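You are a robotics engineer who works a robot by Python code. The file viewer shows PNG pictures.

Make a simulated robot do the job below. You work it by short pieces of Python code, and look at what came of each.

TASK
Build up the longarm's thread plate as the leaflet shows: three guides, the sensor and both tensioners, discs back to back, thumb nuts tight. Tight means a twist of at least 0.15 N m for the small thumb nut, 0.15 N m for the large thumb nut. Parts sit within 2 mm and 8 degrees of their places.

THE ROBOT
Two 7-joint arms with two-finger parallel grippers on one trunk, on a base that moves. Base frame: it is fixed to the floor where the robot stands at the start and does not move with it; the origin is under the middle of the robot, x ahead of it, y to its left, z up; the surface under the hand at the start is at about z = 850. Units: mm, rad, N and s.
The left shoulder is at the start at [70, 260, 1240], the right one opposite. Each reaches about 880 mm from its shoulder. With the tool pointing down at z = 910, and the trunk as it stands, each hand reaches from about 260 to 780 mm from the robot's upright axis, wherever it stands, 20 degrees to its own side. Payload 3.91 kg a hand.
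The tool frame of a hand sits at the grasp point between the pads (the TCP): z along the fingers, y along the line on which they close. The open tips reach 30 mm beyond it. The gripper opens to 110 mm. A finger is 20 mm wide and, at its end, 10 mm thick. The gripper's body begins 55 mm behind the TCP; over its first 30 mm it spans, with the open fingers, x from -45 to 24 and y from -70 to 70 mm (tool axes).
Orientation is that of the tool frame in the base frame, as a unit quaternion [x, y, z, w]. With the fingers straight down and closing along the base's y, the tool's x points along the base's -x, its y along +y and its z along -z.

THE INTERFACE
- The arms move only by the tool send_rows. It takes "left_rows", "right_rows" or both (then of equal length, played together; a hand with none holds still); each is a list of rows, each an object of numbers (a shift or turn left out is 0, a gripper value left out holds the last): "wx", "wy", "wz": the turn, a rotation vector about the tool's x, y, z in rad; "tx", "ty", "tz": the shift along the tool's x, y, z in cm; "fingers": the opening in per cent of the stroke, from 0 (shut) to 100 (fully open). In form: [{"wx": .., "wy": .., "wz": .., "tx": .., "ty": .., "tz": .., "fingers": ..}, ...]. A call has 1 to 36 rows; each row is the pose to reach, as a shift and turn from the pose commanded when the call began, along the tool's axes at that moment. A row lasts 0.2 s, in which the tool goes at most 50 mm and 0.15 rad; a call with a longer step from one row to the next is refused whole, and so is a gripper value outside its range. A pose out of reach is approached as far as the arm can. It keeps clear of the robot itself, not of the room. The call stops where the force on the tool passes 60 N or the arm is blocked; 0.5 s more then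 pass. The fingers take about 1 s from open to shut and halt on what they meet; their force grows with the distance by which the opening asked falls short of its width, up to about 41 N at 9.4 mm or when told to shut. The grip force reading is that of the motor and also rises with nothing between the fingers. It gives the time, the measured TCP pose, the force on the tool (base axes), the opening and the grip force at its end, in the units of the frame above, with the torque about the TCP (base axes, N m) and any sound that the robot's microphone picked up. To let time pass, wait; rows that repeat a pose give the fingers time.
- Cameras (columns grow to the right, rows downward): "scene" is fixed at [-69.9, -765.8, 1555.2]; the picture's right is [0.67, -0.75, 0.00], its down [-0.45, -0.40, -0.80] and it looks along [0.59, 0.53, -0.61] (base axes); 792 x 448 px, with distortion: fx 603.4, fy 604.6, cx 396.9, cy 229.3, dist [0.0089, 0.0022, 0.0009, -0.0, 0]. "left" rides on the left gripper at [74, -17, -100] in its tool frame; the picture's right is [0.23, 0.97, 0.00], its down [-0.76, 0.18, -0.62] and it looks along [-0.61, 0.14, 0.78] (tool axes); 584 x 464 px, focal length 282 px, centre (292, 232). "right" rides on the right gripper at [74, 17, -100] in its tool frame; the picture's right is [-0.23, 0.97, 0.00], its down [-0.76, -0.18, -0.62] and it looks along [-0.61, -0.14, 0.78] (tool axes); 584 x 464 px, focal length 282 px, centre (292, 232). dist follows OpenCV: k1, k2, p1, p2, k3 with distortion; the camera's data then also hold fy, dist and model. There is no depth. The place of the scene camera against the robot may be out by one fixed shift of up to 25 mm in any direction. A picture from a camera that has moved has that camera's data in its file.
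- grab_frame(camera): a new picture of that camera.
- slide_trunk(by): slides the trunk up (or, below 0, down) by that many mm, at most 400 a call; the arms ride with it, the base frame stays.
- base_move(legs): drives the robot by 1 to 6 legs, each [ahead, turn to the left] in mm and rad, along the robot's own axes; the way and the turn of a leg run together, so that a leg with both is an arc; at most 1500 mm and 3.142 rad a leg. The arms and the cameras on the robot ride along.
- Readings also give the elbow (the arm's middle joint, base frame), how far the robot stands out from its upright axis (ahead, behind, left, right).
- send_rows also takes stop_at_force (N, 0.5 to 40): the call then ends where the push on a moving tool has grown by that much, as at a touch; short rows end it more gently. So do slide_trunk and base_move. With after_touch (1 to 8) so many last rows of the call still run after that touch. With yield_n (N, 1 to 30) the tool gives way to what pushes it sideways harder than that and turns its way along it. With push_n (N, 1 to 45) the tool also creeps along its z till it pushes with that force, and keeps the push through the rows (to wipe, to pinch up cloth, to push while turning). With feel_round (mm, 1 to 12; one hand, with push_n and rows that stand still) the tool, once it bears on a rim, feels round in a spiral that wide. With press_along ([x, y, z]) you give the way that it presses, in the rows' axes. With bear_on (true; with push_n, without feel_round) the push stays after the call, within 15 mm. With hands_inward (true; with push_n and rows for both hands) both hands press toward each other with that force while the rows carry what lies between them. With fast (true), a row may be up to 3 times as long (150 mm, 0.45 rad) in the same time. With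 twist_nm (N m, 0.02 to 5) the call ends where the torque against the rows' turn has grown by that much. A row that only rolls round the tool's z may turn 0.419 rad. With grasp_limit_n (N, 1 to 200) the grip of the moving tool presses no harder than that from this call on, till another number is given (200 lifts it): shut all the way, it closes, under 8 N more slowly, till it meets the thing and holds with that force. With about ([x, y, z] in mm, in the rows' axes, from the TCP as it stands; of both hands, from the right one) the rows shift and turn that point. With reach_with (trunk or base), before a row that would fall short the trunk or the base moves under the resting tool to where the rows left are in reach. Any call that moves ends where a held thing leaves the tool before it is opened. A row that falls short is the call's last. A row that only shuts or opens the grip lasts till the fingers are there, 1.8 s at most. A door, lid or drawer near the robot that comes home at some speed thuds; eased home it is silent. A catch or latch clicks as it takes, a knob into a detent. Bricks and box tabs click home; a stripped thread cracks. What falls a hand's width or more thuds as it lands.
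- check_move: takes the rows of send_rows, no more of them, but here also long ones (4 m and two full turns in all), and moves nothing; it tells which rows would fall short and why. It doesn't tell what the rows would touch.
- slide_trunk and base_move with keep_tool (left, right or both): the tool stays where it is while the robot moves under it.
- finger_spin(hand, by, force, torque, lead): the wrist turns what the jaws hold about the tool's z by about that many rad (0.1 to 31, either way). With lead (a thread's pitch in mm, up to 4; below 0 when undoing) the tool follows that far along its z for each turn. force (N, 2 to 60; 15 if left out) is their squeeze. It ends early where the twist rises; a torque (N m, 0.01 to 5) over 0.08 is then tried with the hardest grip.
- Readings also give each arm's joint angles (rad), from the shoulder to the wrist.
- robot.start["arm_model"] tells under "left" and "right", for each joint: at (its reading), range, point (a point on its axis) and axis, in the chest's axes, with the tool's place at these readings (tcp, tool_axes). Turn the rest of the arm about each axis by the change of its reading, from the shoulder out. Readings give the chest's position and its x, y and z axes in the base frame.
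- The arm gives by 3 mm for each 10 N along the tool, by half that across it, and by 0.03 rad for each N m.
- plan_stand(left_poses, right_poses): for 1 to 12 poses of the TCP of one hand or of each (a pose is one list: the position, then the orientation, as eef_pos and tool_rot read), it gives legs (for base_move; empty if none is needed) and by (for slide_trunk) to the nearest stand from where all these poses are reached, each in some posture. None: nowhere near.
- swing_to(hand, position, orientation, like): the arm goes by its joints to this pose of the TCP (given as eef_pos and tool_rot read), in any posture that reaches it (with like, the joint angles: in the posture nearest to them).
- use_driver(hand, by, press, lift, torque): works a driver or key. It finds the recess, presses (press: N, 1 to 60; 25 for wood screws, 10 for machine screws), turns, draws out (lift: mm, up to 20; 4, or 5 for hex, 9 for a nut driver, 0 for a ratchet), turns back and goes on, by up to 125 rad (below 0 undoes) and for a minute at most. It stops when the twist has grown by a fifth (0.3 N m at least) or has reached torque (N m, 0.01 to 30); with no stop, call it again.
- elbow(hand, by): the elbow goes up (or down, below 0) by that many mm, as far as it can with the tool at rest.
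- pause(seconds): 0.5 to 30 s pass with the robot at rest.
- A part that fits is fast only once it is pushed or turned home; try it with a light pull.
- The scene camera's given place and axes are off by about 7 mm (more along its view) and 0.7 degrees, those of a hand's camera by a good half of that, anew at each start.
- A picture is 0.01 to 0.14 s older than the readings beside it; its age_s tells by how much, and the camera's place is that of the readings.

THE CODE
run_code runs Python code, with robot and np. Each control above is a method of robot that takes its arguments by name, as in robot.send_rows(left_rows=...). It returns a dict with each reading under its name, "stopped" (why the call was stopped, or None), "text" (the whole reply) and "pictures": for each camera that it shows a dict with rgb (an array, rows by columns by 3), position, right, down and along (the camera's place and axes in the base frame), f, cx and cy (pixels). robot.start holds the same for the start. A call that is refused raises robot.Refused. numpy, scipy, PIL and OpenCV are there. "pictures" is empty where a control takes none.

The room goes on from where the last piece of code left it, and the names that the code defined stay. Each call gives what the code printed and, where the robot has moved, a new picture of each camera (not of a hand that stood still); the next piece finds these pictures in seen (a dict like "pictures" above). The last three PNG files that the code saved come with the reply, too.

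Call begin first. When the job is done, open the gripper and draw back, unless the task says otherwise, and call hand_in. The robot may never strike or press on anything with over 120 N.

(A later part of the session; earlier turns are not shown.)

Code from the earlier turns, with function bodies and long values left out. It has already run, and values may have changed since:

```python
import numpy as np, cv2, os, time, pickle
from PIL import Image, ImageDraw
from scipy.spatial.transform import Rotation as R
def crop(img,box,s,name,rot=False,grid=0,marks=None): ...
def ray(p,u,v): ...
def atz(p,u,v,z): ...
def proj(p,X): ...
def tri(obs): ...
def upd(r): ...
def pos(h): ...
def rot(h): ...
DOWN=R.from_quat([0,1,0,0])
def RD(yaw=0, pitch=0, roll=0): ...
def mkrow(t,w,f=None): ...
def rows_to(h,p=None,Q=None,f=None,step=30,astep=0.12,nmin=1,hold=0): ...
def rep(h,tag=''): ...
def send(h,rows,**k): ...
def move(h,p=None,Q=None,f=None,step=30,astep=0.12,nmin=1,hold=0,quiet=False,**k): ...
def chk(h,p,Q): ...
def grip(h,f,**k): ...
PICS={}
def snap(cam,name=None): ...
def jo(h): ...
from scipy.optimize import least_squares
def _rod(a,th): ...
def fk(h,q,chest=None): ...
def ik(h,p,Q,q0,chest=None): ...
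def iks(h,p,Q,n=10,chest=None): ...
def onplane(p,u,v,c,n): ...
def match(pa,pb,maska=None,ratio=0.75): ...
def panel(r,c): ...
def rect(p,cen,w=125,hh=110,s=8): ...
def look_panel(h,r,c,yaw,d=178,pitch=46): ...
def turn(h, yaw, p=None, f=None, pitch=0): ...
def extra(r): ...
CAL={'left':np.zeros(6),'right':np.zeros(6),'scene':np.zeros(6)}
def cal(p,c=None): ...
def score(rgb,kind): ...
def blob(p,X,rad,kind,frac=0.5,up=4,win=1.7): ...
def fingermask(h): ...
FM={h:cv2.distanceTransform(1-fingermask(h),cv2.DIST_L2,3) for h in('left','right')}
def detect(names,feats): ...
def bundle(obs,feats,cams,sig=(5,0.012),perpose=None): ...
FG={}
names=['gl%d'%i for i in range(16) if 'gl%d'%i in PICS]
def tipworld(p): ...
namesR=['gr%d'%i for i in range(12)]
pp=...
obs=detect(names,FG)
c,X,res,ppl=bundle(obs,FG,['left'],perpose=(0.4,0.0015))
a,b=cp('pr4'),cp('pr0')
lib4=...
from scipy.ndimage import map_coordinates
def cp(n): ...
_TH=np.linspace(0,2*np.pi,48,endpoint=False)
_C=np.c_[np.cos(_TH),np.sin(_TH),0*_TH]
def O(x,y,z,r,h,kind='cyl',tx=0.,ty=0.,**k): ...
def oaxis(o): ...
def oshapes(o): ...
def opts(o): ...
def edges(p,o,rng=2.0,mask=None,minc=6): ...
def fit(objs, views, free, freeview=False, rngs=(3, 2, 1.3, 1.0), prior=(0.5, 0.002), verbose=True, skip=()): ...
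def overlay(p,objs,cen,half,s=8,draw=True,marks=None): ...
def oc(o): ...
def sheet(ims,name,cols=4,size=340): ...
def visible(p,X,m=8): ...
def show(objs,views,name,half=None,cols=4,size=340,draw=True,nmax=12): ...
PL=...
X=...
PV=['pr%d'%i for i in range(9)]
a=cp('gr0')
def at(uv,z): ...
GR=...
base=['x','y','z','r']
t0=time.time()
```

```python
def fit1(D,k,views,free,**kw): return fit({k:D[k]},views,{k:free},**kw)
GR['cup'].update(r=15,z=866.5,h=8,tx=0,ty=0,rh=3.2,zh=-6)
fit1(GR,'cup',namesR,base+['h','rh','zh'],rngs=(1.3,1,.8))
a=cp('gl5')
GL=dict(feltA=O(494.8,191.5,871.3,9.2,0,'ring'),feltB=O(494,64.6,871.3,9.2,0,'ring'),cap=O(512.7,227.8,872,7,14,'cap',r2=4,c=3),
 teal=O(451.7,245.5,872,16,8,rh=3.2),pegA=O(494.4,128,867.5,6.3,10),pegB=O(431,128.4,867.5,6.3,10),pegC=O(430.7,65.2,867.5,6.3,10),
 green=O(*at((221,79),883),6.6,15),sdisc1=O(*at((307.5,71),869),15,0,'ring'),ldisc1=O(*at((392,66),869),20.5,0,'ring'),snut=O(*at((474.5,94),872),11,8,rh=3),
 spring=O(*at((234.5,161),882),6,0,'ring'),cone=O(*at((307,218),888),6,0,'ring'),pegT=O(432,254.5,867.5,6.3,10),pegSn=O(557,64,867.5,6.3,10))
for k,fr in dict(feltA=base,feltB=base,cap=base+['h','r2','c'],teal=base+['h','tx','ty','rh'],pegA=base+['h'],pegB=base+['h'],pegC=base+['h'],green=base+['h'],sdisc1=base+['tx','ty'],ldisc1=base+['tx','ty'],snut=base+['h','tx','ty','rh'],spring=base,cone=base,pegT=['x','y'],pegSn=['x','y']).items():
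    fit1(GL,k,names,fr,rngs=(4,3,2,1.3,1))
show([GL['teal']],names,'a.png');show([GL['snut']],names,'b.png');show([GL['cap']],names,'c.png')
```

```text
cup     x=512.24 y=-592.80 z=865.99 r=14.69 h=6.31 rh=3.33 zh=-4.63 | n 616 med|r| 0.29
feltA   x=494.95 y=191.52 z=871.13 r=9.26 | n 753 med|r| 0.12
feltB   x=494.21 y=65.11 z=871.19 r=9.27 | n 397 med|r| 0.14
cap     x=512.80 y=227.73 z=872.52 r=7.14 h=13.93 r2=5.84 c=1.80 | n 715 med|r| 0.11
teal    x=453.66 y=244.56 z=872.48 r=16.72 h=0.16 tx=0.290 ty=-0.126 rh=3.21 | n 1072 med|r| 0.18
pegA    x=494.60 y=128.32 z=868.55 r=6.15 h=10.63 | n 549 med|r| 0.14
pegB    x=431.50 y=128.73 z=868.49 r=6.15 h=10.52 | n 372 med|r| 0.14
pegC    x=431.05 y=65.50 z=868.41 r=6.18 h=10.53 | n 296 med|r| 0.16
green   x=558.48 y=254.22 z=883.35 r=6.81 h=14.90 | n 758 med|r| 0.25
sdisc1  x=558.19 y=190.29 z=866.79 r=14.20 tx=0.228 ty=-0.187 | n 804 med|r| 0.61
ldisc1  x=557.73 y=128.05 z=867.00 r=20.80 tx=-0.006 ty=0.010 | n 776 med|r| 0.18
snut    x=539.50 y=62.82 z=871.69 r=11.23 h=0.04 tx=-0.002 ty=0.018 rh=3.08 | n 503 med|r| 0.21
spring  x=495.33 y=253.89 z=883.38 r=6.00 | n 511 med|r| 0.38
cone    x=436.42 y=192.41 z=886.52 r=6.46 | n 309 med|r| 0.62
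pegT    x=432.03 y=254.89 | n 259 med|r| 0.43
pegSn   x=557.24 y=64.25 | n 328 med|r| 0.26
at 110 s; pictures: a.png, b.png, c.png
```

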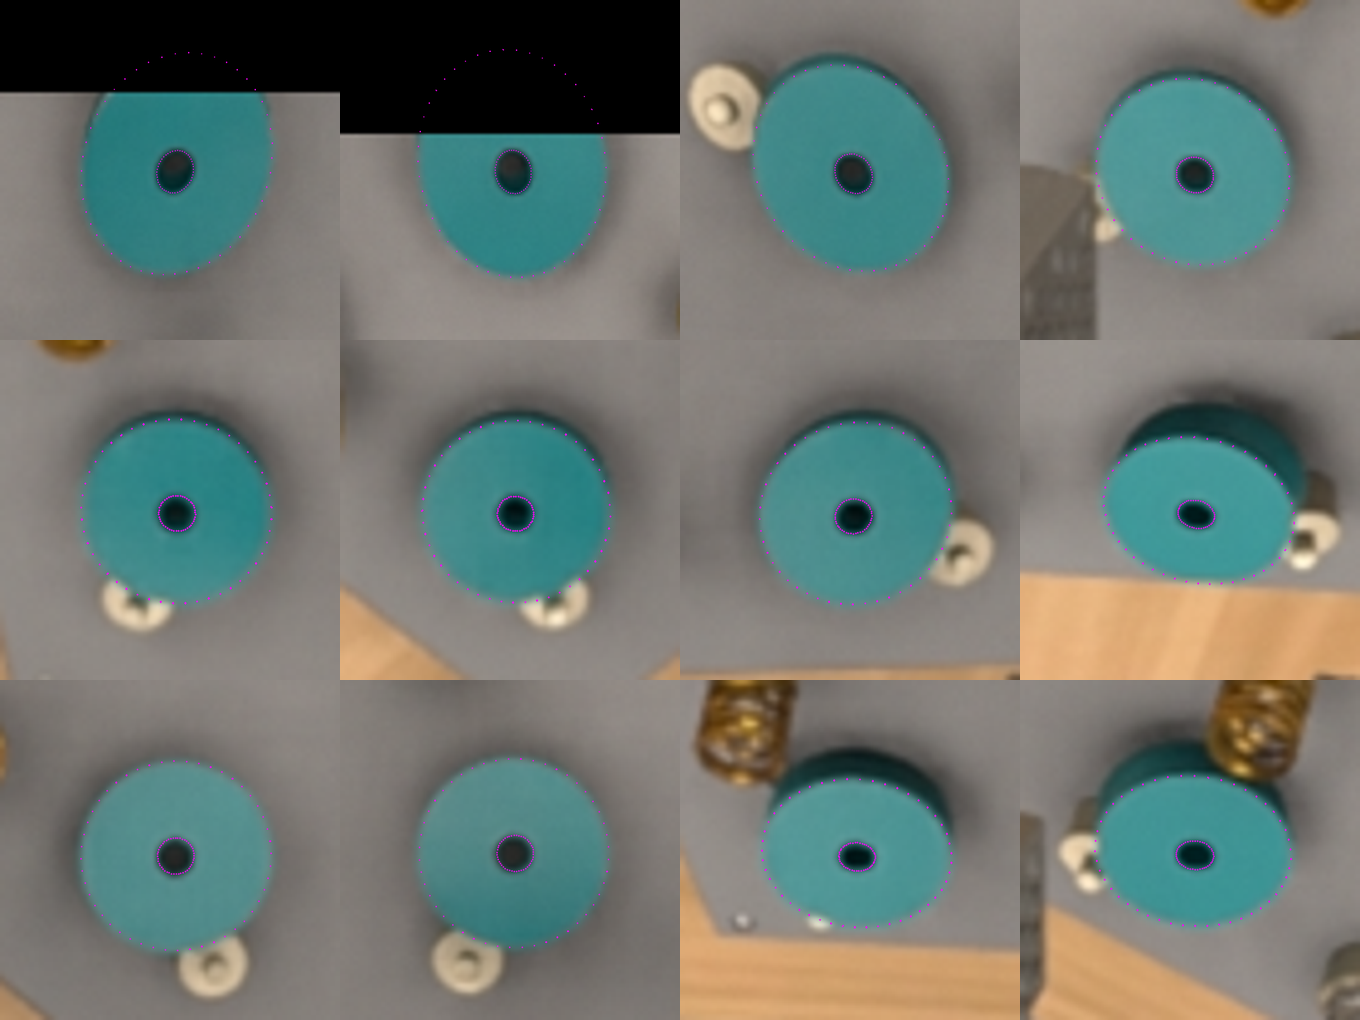

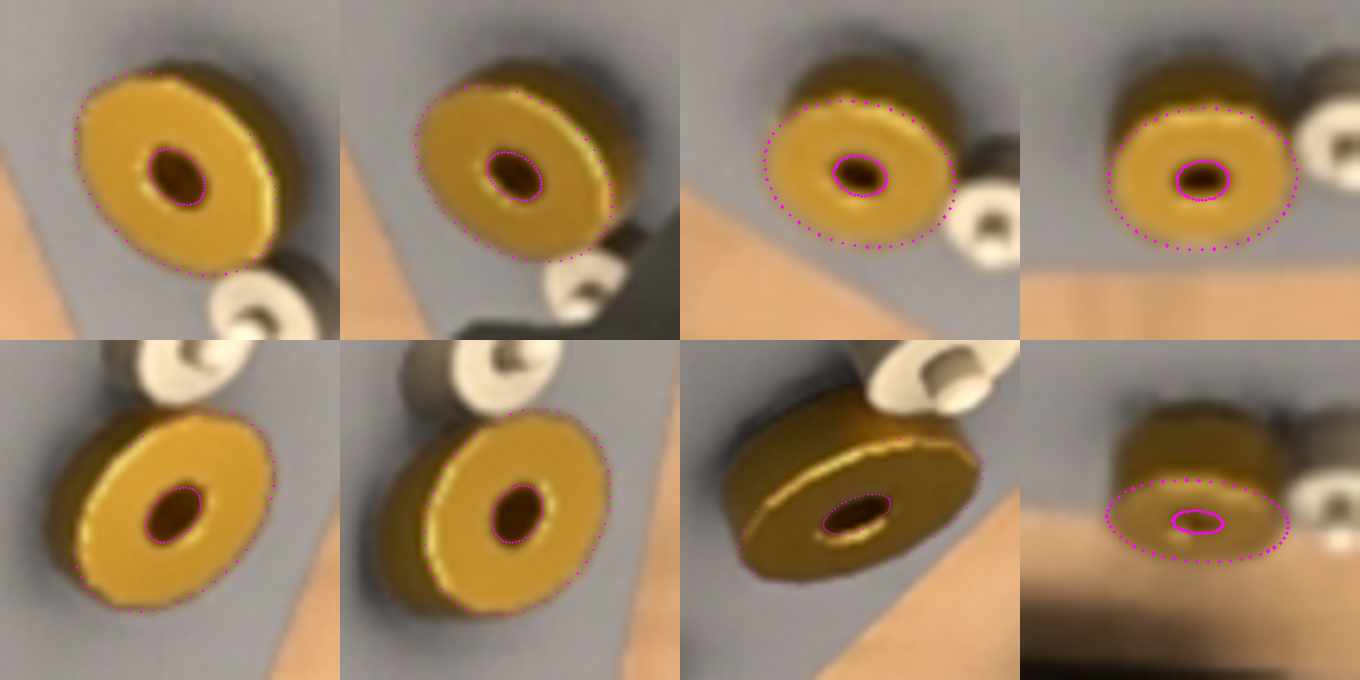

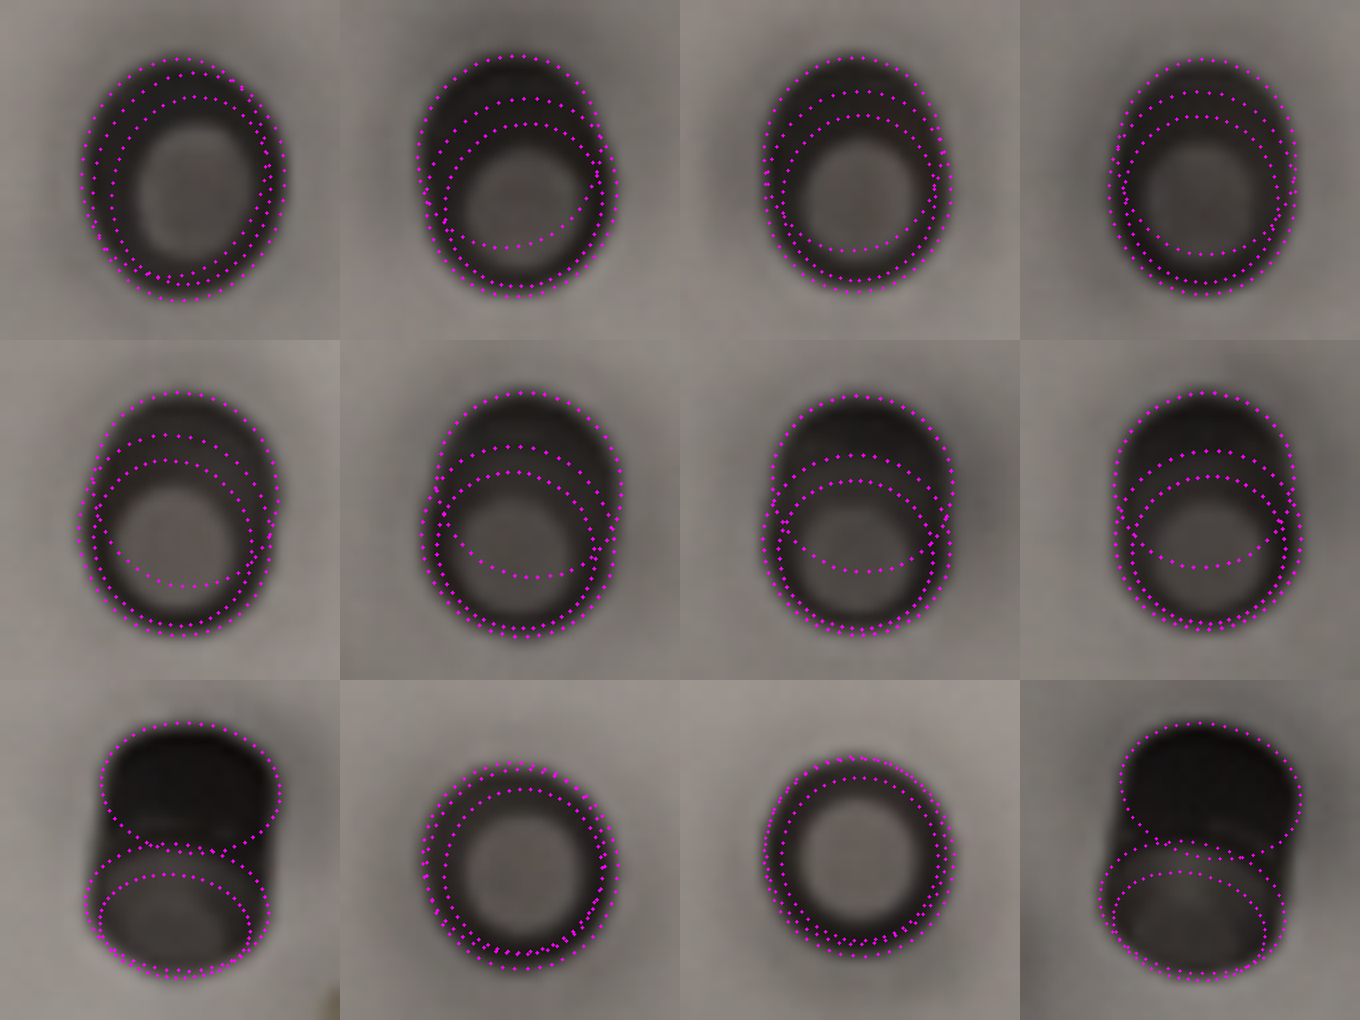

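```python
GL['sdisc1'].update(x=558.1,y=191.2,z=867,r=15,tx=0,ty=0)
fit1(GL,'sdisc1',names,base,rngs=(1.5,1,.8))
v=['gl8','gl11','gl12','gl13']
ims=[overlay(n,[GL[k]],oc(GL[k]),24,draw=False) for k in('sdisc1','ldisc1') for n in ['gl4','gl11','gl12','gl13']]+[overlay(n,[GR[k]],oc(GR[k]),24,draw=False) for k in('sdisc2','ldisc2') for n in ['gr3','gr4','gr8','gr11']]
sheet(ims,'a.png',4,320)
ims=[overlay(n,[GL[k]],oc(GL[k])-[0,0,dz],22,draw=False) for k,dz in(('spring',8),('cone',8),('green',-5)) for n in v]
sheet(ims,'b.png',4,340)
ims=[overlay(n,[GR[k]],oc(GR[k])-[dx,0,dz],24,draw=False) for k,dx,dz in(('blue',10,4),('orange',0,-3),('purple',0,-3)) for n in ['gr3','gr4','gr8','gr11']]
sheet(ims,'c.png',4,340)
```

```text
sdisc1  x=558.15 y=191.09 z=867.29 r=15.22 | n 829 med|r| 0.25
at 110 s; pictures: a.png, b.png, c.png
```

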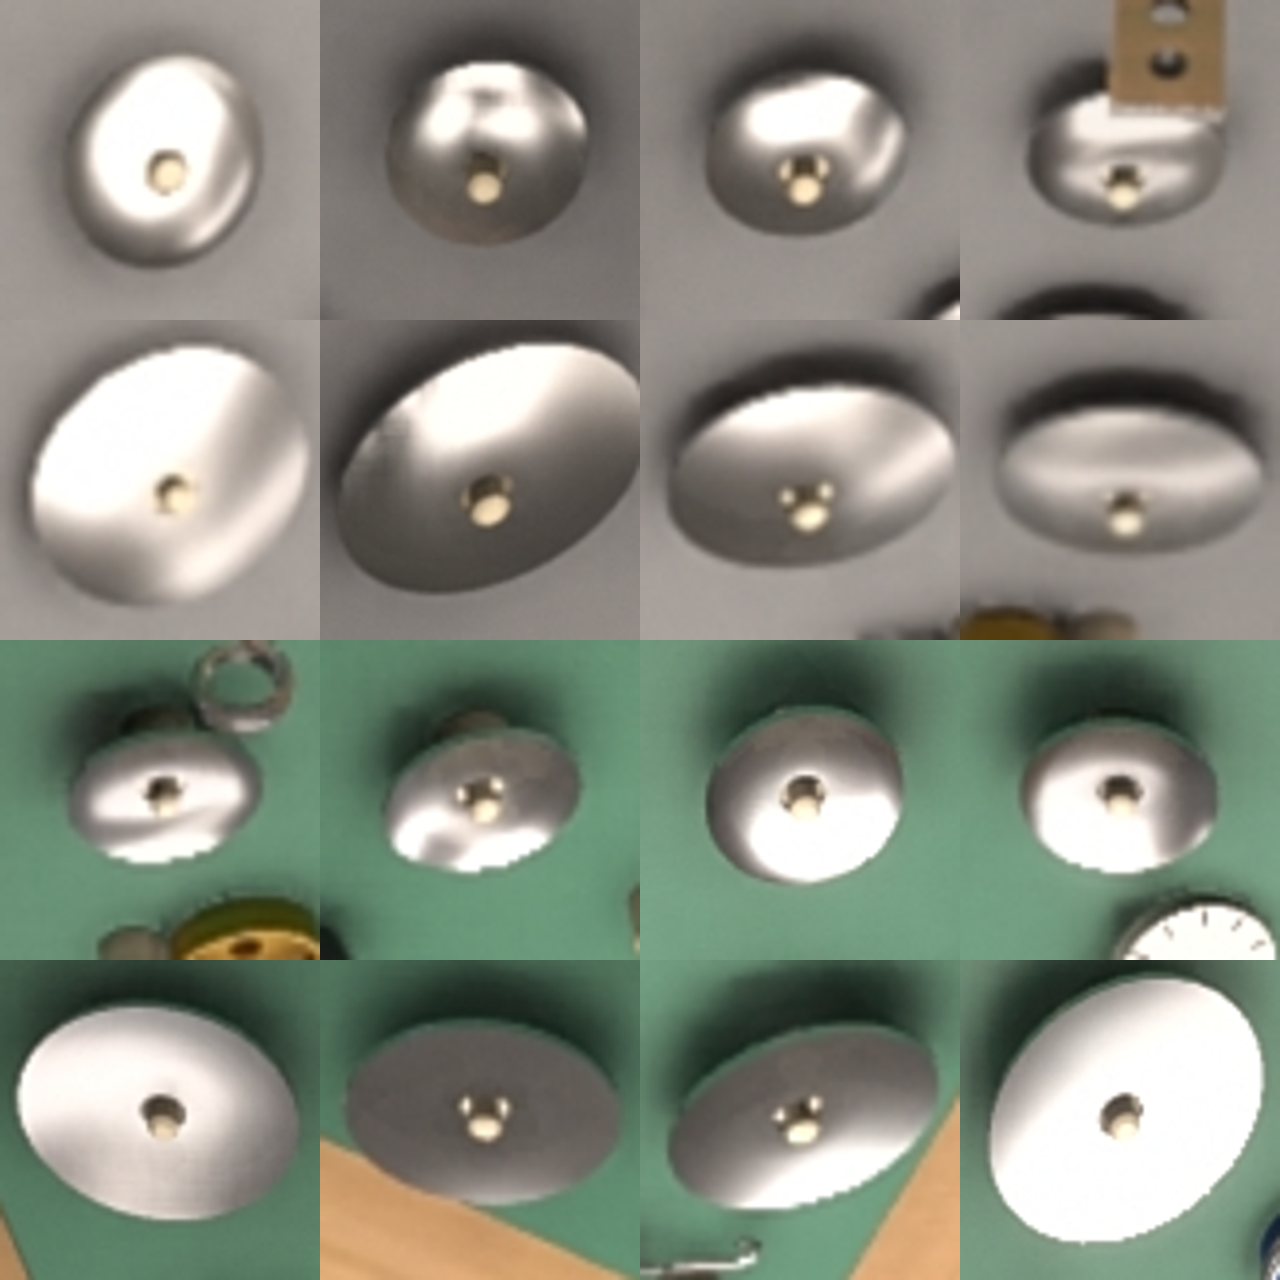

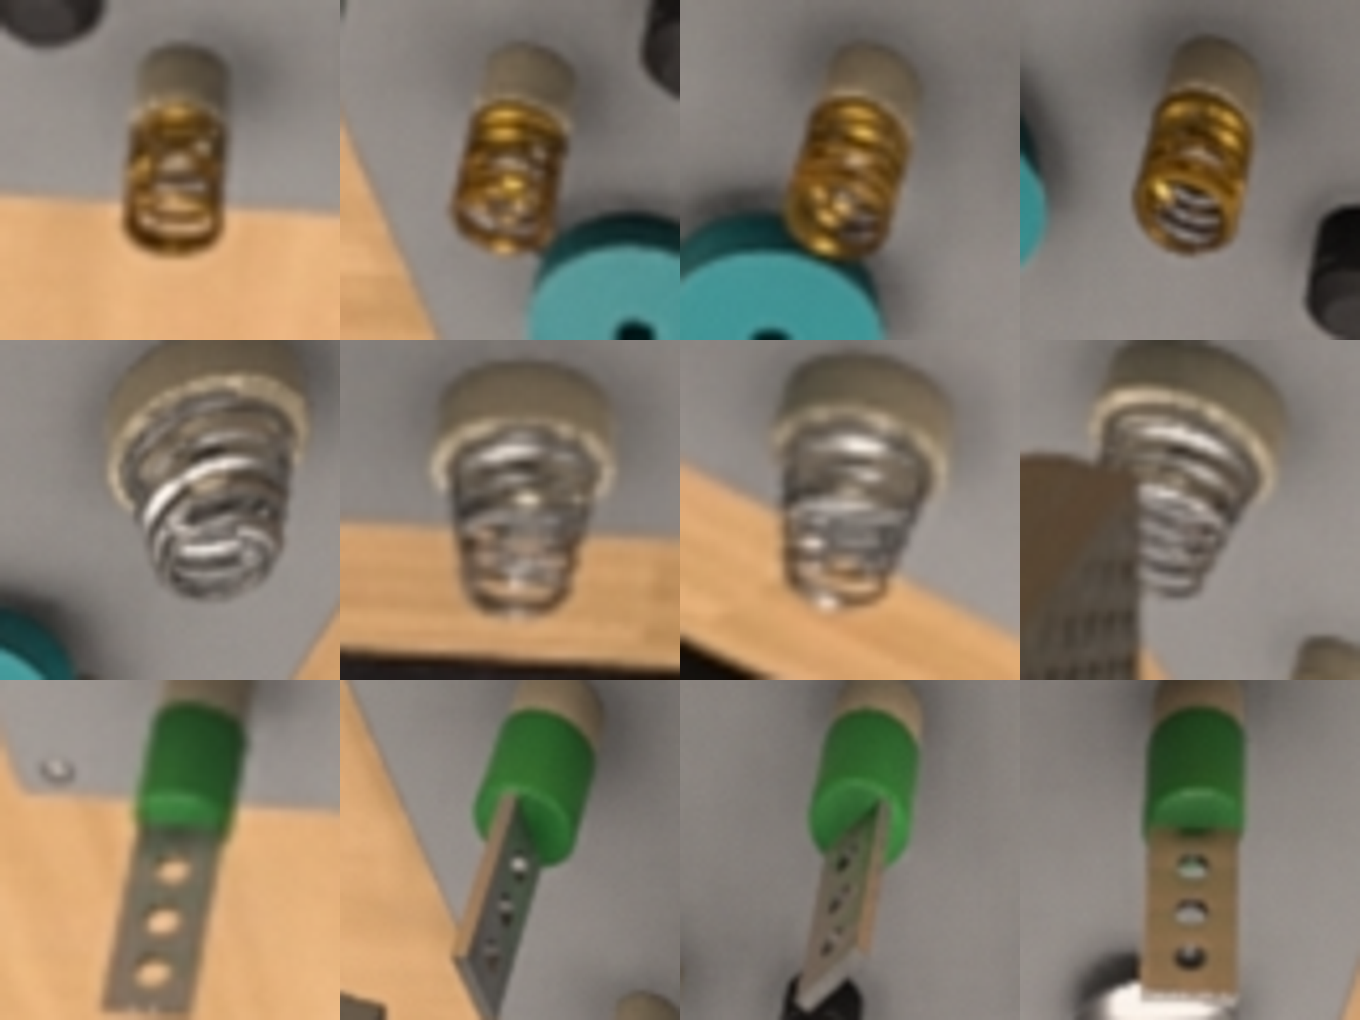

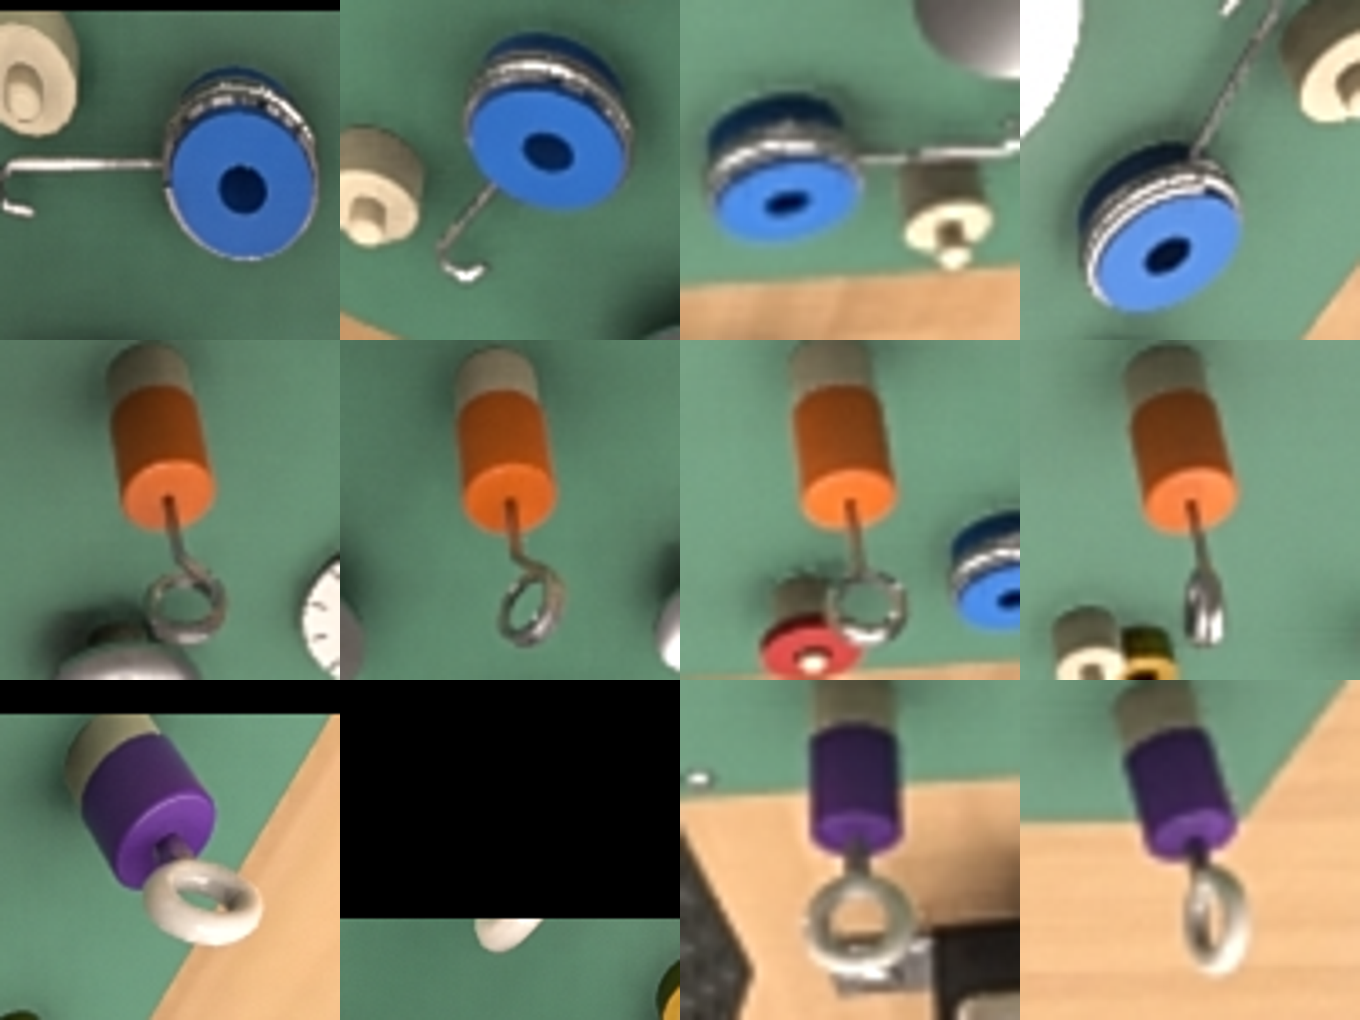

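```python
lib5 = r'''
def toolcam(p):
    # the calibrated camera expressed in the tool frame
    c=cal(p);Q=R.from_quat(p['tq']).inv();q=dict(c)
    q['position']=Q.apply(c['position']-p['tp'])
    for k in('right','down','along'): q[k]=Q.apply(c[k])
    return q
def tcp_of(p):
    # tool pose in the map, as the registered picture gives it
    q0=cal(p);q1=cp(p);M0=np.array([q0['right'],q0['down'],q0['along']]);M1=np.array([q1['right'],q1['down'],q1['along']]);D=M1.T@M0
    return D@(p['tp']-q0['position'])+q1['position'],R.from_matrix(D)*R.from_quat(p['tq'])
def mkmask(p,held=None,fingers=True):
    h=p['cam'];m=np.zeros((464,584),np.uint8);tc=toolcam(p);w=p['w']/2
    cv2.fillPoly(m,[np.array([(0,245),(584,310),(584,464),(0,464)] if h=='left' else [(0,345),(584,250),(584,464),(0,464)])],1)
    if fingers:
      for s in(-1,1):
        X=[[x*sx,s*(w+y),z] for (x,t,z) in[(10,10,30.5),(11,16,10),(12,24,-12),(14,28,-55)] for sx in(-1,1) for y in(0,t)]
        cv2.fillConvexPoly(m,cv2.convexHull(proj(tc,np.array(X)).round().astype(np.int32)),1)
    if held is not None:
        cv2.fillConvexPoly(m,cv2.convexHull(proj(tc,held).round().astype(np.int32)),1)
    return cv2.distanceTransform(1-m,cv2.DIST_L2,3)
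'''
open('lib5.py','w').write(lib5); exec(lib5)
turn('right',180,[480,-190,1020])
p=snap('right');tc=toolcam(p);print(tc['position'])
crop(p['rgb'],(130,130,500,330),3.5,'a.png',marks=proj(tc,np.array([[x,s*y,30] for x in(-10,10) for y in(55.15,65.15) for s in(-1,1)])))
grip('right',14)
p=snap('right');tc=toolcam(p);w=p['w']/2
crop(p['rgb'],(230,140,390,300),7,'b.png',marks=proj(tc,np.array([[x,s*y,z] for x in(-10,10) for y in(w,w+10) for s in(-1,1) for z in (30,10)])))
```

```text
right t 115.0 p [ 481.  -187.9 1020.3] ypr [-180.     0.2   -0.1] F [ 0.   0.5 -0.4] T [ 0.04  0.02 -0.04] w 110.3 gf 0.0 stop None
[ 75.95  12.53 -95.63]
 right t 116.1 p [ 481.3 -188.2 1020.6] ypr [179.9   0.1  -0.1] F [0.5 0.3 0. ] T [-0.01 -0.02 -0.01] w 14.5 gf 0.0 stop None
at 116 s; pictures: scene, right, a.png, b.png
```

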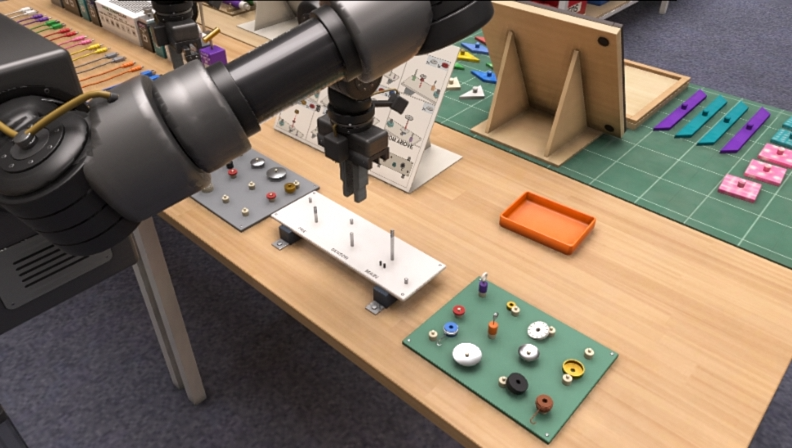

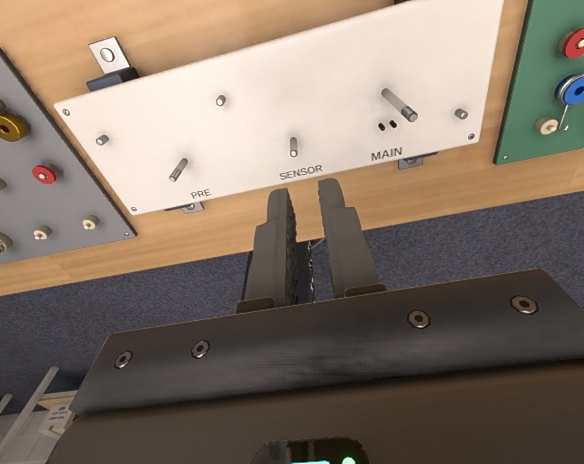

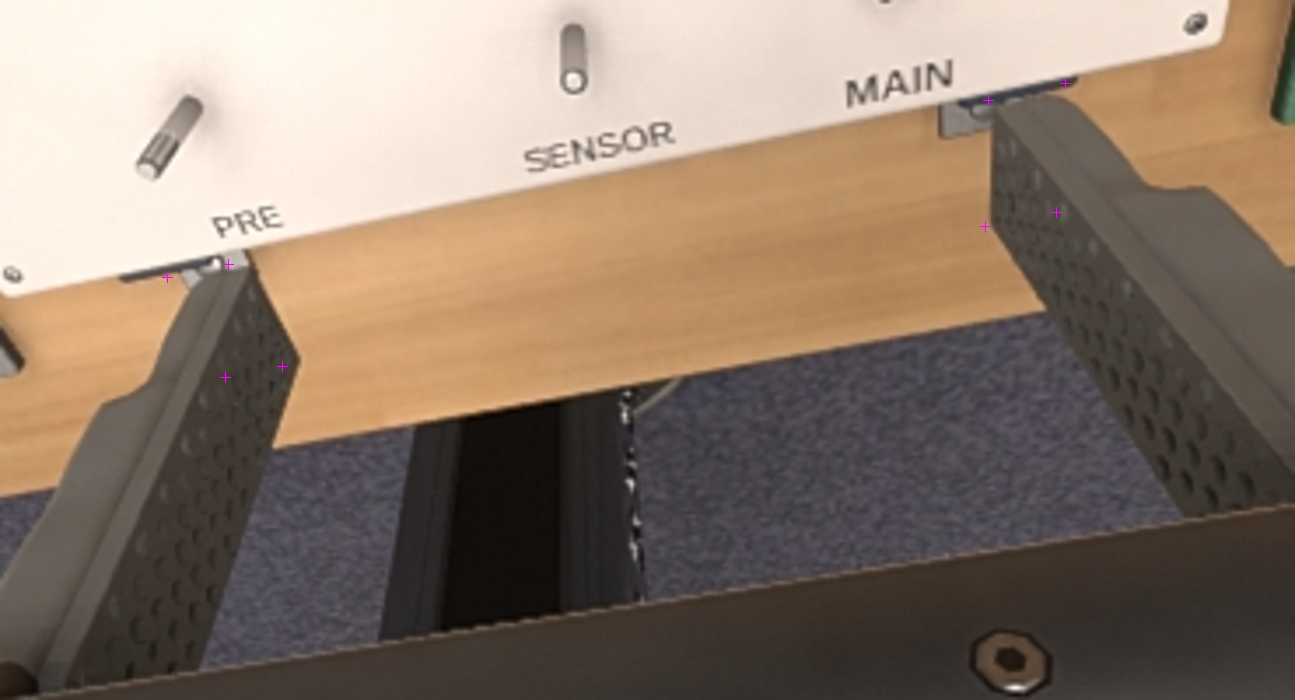

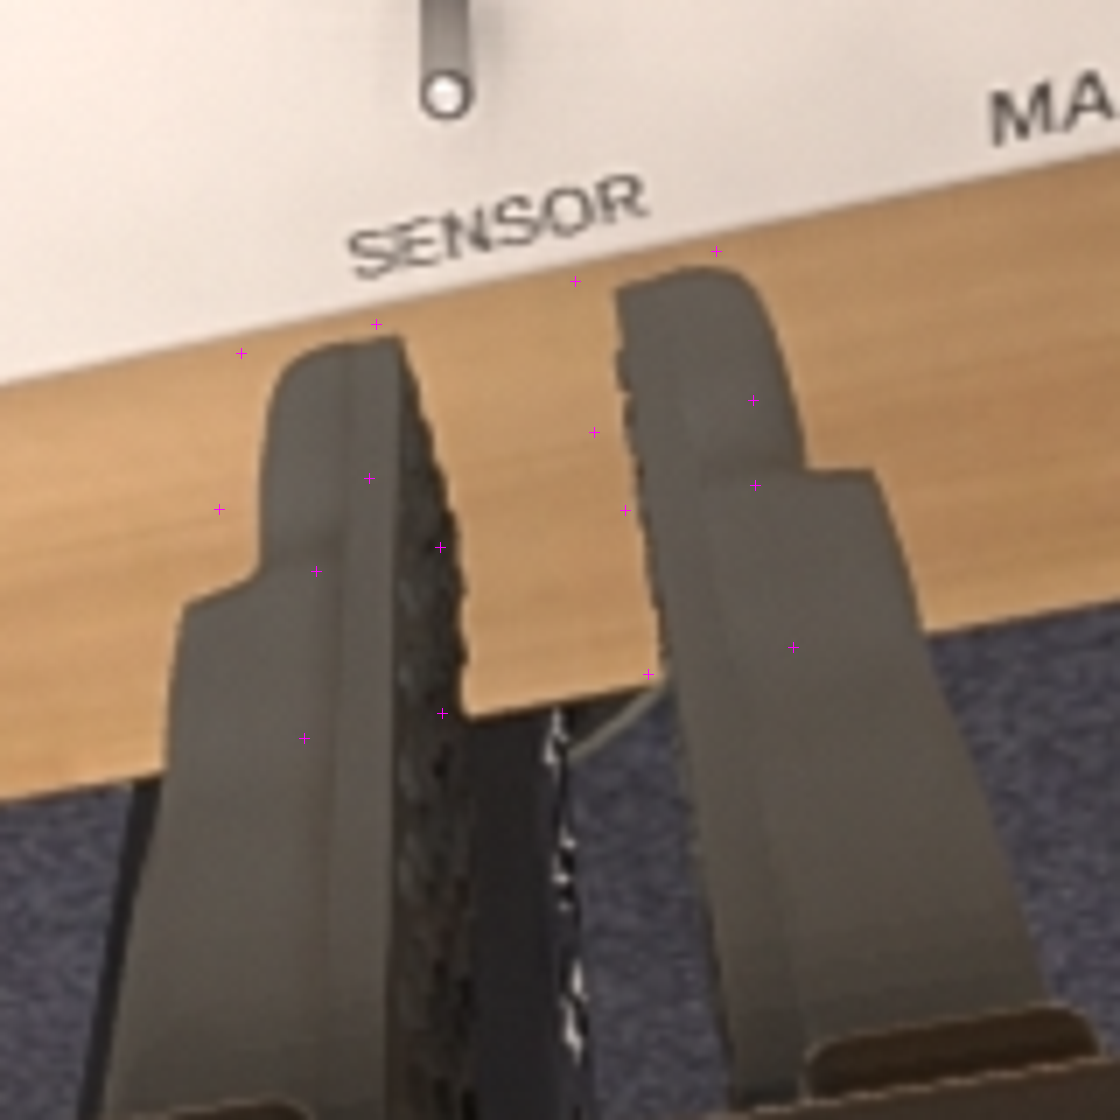

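```python
move('right',[520,-139,975],RD(180))
k=0
for yaw,z in [(180,945),(-135,945),(-90,945),(-45,945),(-90,975),(135,975),(135,945),(90,945),(45,945),(10,945)]:
    turn('right',yaw,[520,-139,z]);p=snap('right','pc%d'%k);p['mask']=mkmask(p);k+=1
print(jo('right'))
PC=['pc%d'%i for i in range(k)]
ims=[PICS[n]['rgb'][:300] for n in PC]
Image.fromarray(np.vstack([np.hstack(ims[i:i+2]) for i in range(0,10,2)])).save('a.png')
```

```text
right t 117.1 p [ 518.2 -139.5  971.8] ypr [-180.    -0.1    0.1] F [-0.5  0.3 -0.5] T [-0.02 -0.01 -0.02] w 14.5 gf 0.1 stop None
 right t 117.8 p [ 522.3 -139.   946.4] ypr [-179.9   -0.1    0.1] F [ 0.3 -0.2  0.4] T [0.01 0.   0.01] w 14.5 gf 0.1 stop None
 right t 119.5 p [ 520.2 -138.1  948.1] ypr [-134.8    0.1   -0.1] F [-0.6 -0.2  0.4] T [ 0.01 -0.01  0.  ] w 14.5 gf 0.1 stop None
 right t 121.2 p [ 520.  -139.3  942.2] ypr [-90.   -0.2  -0.2] F [0.8 0.5 0. ] T [ 0.01 -0.02  0.02] w 14.5 gf 0.0 stop None
 right t 122.7 p [ 521.  -139.3  946.8] ypr [-44.9   0.3  -0. ] F [ 0.2  0.8 -1. ] T [ 0.   -0.04  0.02] w 14.5 gf 0.0 stop None
 right t 124.3 p [ 519.  -139.   975.4] ypr [-90.2   0.2   0.2] F [ 0.7  0.  -0.1] T [ 0.   -0.02 -0.01] w 14.5 gf 0.0 stop None
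 right t 128.7 p [ 518.7 -139.5  974.8] ypr [135.4   0.3  -0.2] F [ 0.2 -0.3 -0.1] T [-0.03 -0.02  0.03] w 14.5 gf 0.0 stop None
 right t 129.4 p [ 520.3 -139.4  944.9] ypr [134.8  -0.2  -0.1] F [-0.1 -0.3  0.3] T [-0.01  0.    0.02] w 14.5 gf 0.1 stop None
 right t 131.0 p [ 520.7 -137.8  946.4] ypr [89.8 -0.3  0.2] F [ 0.   1.2 -0.2] T [0.   0.01 0.01] w 14.5 gf 0.0 stop None
 right t 132.8 p [ 520.  -140.5  944.2] ypr [45.   0.2 -0.2] F [0.2 0.8 0.6] T [-0.01  0.02  0.  ] w 14.5 gf 0.1 stop None
 right t 134.1 p [ 520.1 -138.4  944.6] ypr [ 9.9 -0.1  0. ] F [-0.3  0.9  0.6] T [-0.01  0.01  0.01] w 14.5 gf 0.0 stop None
[ 1.68  0.31 -1.9   1.7  -1.27  0.07  2.78]
at 134 s; pictures: scene, right, a.png
```

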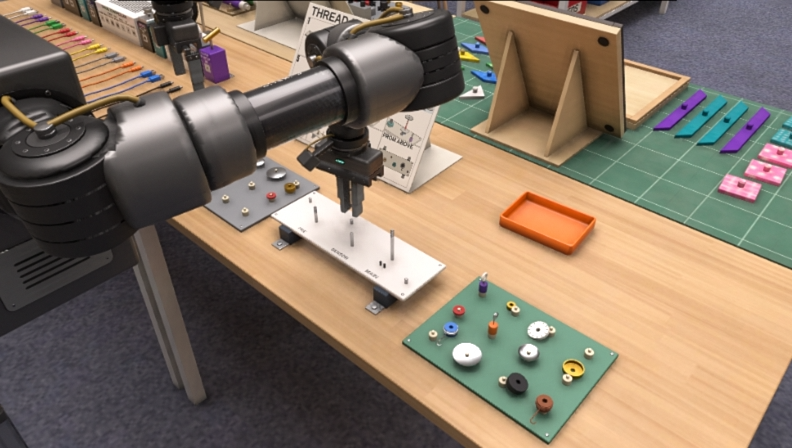

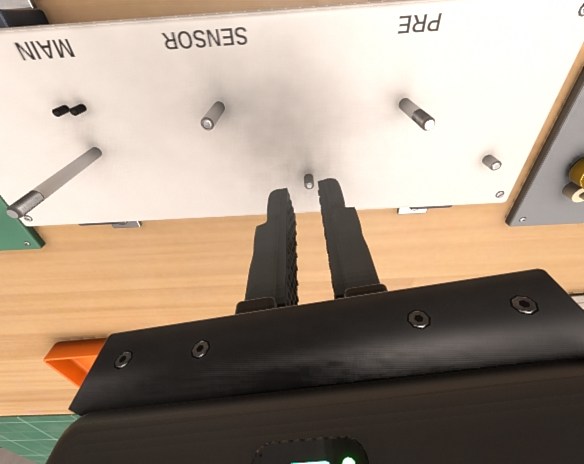

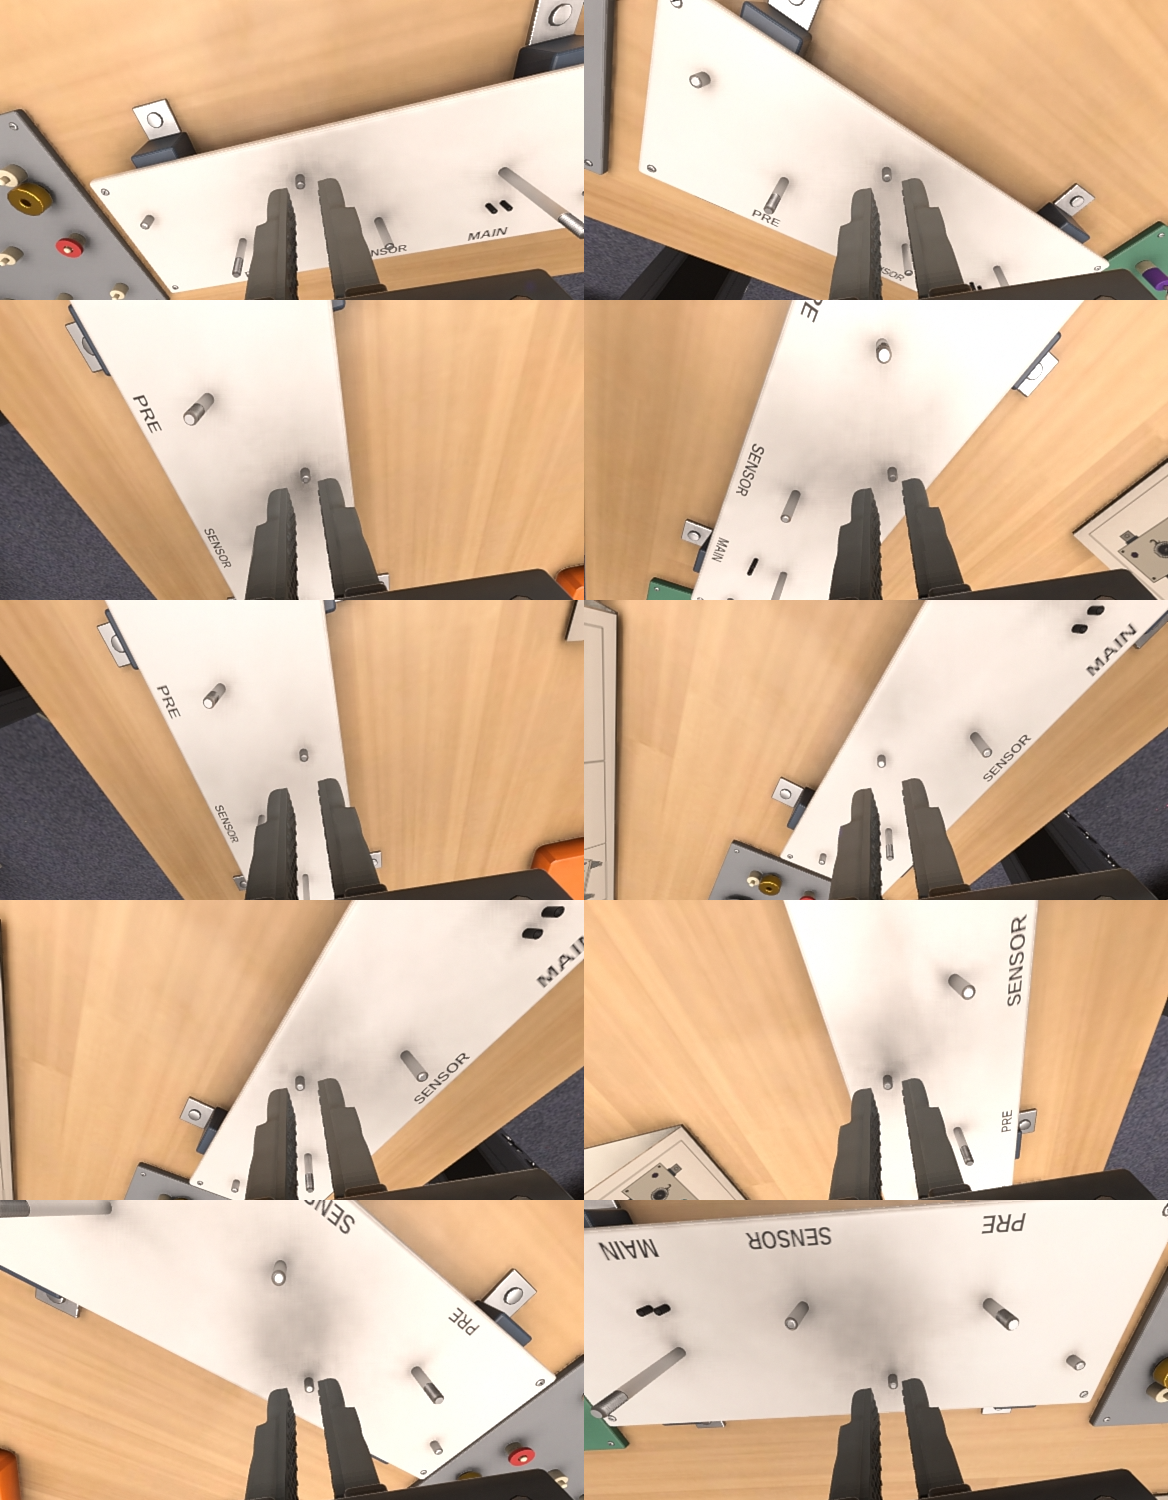

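```python
lib6 = r'''
from scipy.sparse import lil_matrix
def calx(p,c,ex):
    q=cal(p,c)
    if ex is not None: q['f']=p['f']*(1+ex[0])
    return q
def bigfit(objs,views,free,cam,rngs=(3,2,1.3),prior=(0.4,0.0015),freecal=True,freef=False,extra=None):
    V=[PICS[v] for v in views];keys=[(n,k) for n in free for k in free[n]];nk=len(keys);ex=np.zeros(1)
    for rng in rngs:
        blocks=[]
        for j,p in enumerate(V):
            c=calx(p,CAL[cam]+p.get('pp',0),ex)
            for n,o in objs.items():
                for e in edges(c,o,rng): blocks.append((j,n,e))
        x0=np.r_[CAL[cam],ex,[objs[n][k] for n,k in keys],np.concatenate([p.get('pp',np.zeros(6)) for p in V])];o0=7+nk
        sc=np.r_[1,1,1,.004,.004,.004,.004,np.ones(nk),np.tile([1,1,1,.004,.004,.004],len(V))]
        def f(x):
            oo={n:dict(o) for n,o in objs.items()}
            for (n,k),v in zip(keys,x[7:]): oo[n][k]=v
            PT={n:opts(o) for n,o in oo.items()};r=[]
            C=[calx(p,x[:6]+x[o0+6*j:o0+6*j+6],x[6:7]) for j,p in enumerate(V)]
            for j,n,(si,a,b,w,nn,e,wt) in blocks:
                X=PT[n][si];uv=proj(C[j],X[a]*(1-w[:,None])+X[b]*w[:,None]);r.append(((uv-e)*nn).sum(1)*wt)
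            r.append((0.6*x[o0:].reshape(-1,6)/np.r_[[prior[0]]*3,[prior[1]]*3]).ravel())
            r.append(0.02*(x[7:o0]-x0[7:o0]));r.append(0.6*x[:6]/np.r_[[4]*3,[.007]*3] if freecal else 1e3*(x[:6]-x0[:6])/sc[:6]);r.append(x[6:7]*(10 if freef else 1e5))
            return np.concatenate(r)
        m=len(f(x0));Sp=lil_matrix((m,len(x0)),dtype=int);i=0
        for j,n,e in blocks:
            L=len(e[1]);cols=list(range(7))+[7+t for t,kk in enumerate(keys) if kk[0]==n]+list(range(o0+6*j,o0+6*j+6))
            for cc in cols: Sp[i:i+L,cc]=1
            i+=L
        ne=i
        for cc in list(range(o0,len(x0)))+list(range(7,o0))+list(range(7)): Sp[i,cc]=1;i+=1
        from scipy.optimize._numdiff import approx_derivative,group_columns
        grp=group_columns(Sp);x=x0.copy()
        for it in range(6):
            r=f(x);J=approx_derivative(lambda y:f(y*sc),x/sc,method='2-point',abs_step=1e-4,sparsity=(Sp,grp)).tocsr()
            w=np.ones(m);w[:ne]=1/np.sqrt(1+(r[:ne]/0.3)**2)
            JW=J.multiply(w[:,None]).tocsr();Hs=(J.T@JW).toarray();x=x-sc*np.linalg.solve(Hs+1e-6*np.eye(len(x)),JW.T@r)
        CAL[cam]=x[:6].copy();ex=x[6:7].copy()
        for (n,k),v in zip(keys,x[7:]): objs[n][k]=float(v)
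        for j,p in enumerate(V): p['pp']=x[o0+6*j:o0+6*j+6].copy()
        r=f(x);print('cal',x[:3],np.degrees(x[3:6]),'df %.4f'%ex[0],'med %.3f'%np.median(abs(r[:ne])),ne,'prior cost %.1f'%(r[ne:ne+6*len(V)]**2).sum())
    sd=np.sqrt(np.diag(np.linalg.inv(Hs+1e-6*np.eye(len(x)))))*sc*0.6;print('sd',sd[:3],np.degrees(sd[3:6]))
def pobj(D,ks=None):
    for k in (ks or D): print('%-7s'%k,' '.join('%s=%.2f'%(a,b) for a,b in D[k].items() if a not in('kind','pol') and not(a in('tx','ty') and b==0)))
def ppshow(vs):
    for v in vs:
        p=PICS[v];T,Q=tcp_of(p);print('%-5s'%v,'yaw %4.0f'%(R.from_quat(p['tq'])*DOWN.inv()).as_euler('ZYX',degrees=True)[0],'dT',T+Q.apply([0,0,30])-p['tp']-R.from_quat(p['tq']).apply([0,0,30]),'dR',np.degrees((Q*R.from_quat(p['tq']).inv()).as_rotvec()))
'''
open('lib6.py','w').write(lib6); exec(lib6)
t0=time.time()
FPL={k:['x','y','z','r']+([] if k[0]=='s' else ['h']) for k in PL}
bigfit(PL,PV+PC,FPL,'right',rngs=(6,4,3,2,1.3))
print(time.time()-t0);pobj(PL);ppshow(PV+PC);print(toolcam(PICS['pc0'])['position'])
```

```text
cal [-7.98 -4.13 -2.36] [0.21 0.16 0.34] df -0.0000 med 0.217 3551 prior cost 30.2
cal [-8.15 -4.31 -2.78] [0.17 0.19 0.35] df 0.0000 med 0.131 3555 prior cost 26.9
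cal [-8.17 -4.13 -3.09] [0.17 0.19 0.35] df 0.0000 med 0.123 3713 prior cost 28.3
cal [-8.18 -4.15 -3.04] [0.17 0.19 0.35] df 0.0000 med 0.121 3730 prior cost 28.5
cal [-8.18 -4.11 -3.11] [0.17 0.2  0.35] df 0.0000 med 0.122 3735 prior cost 28.6
sd [0.2  0.91 1.15] [0.04 0.08 0.09]
14.529523372650146
G       x=514.76 y=-31.55 z=897.81 r=2.89 h=9.87
PRE     x=480.69 y=-86.41 z=921.65 r=2.88 h=33.79
O       x=520.52 y=-137.43 z=897.60 r=2.92 h=9.62
SEN     x=476.44 y=-183.29 z=916.19 r=2.92 h=28.20
MAIN    x=496.29 y=-259.26 z=950.46 r=2.90 h=62.55
P       x=468.16 y=-315.18 z=897.65 r=2.89 h=9.75
k1      x=472.32 y=-254.69 z=895.75 r=1.80 h=7.75
k2      x=472.29 y=-263.68 z=895.74 r=1.81 h=7.79
s1      x=539.74 y=-14.59 z=887.79 r=2.66 h=0.00
s2      x=539.09 y=-328.44 z=887.62 r=2.68 h=0.00
s3      x=445.83 y=-14.26 z=887.78 r=2.66 h=0.00
s4      x=445.09 y=-328.12 z=887.69 r=2.68 h=0.00
pr0   yaw   60 dT [-0.13  0.34 -0.08] dR [0.01 0.   0.02]
pr1   yaw  104 dT [ 0.78  0.63 -0.72] dR [-0.01 -0.09  0.  ]
pr2   yaw  151 dT [ 0.01 -0.53 -0.81] dR [-0.08 -0.01  0.02]
pr3   yaw -165 dT [-0.77  0.86  0.49] dR [0.05 0.08 0.  ]
pr4   yaw -165 dT [-0.05  0.06  0.66] dR [ 0.08  0.01 -0.01]
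pr5   yaw -165 dT [-0.26 -0.5   0.48] dR [-0.04  0.04 -0.06]
pr6   yaw -120 dT [ 0.32  0.11 -0.33] dR [ 0.01 -0.05  0.  ]
pr7   yaw  -75 dT [ 0.12  0.07 -0.01] dR [ 0.   -0.02  0.04]
pr8   yaw  -40 dT [ 0.03 -0.02 -0.05] dR [ 0.02 -0.01  0.01]
pc0   yaw -180 dT [ 0.08 -1.26 -0.37] dR [-0.04 -0.02  0.06]
pc1   yaw -135 dT [-0.52  0.11 -0.56] dR [ 0.03 -0.    0.03]
pc2   yaw  -90 dT [0.75 0.35 0.38] dR [-0.   -0.07  0.02]
pc3   yaw  -45 dT [-0.95  0.16 -0.63] dR [ 0.08  0.05 -0.04]
pc4   yaw  -90 dT [ 0.02 -0.19  0.12] dR [-0.05  0.   -0.02]
pc5   yaw  135 dT [-0.13 -0.2   0.94] dR [-0.    0.06 -0.  ]
pc6   yaw  135 dT [ 0.59 -0.32  0.69] dR [-0.02 -0.01 -0.05]
pc7   yaw   90 dT [ 0.91  0.5  -0.37] dR [ 0.04 -0.08  0.02]
pc8   yaw   45 dT [-0.65  0.23  0.36] dR [-0.01  0.   -0.02]
pc9   yaw   10 dT [ 0.17 -0.27 -0.19] dR [-0.01 -0.02 -0.01]
[ 79.25  10.56 -99.49]
at 134 s; pictures: none, as the robot has not moved
```

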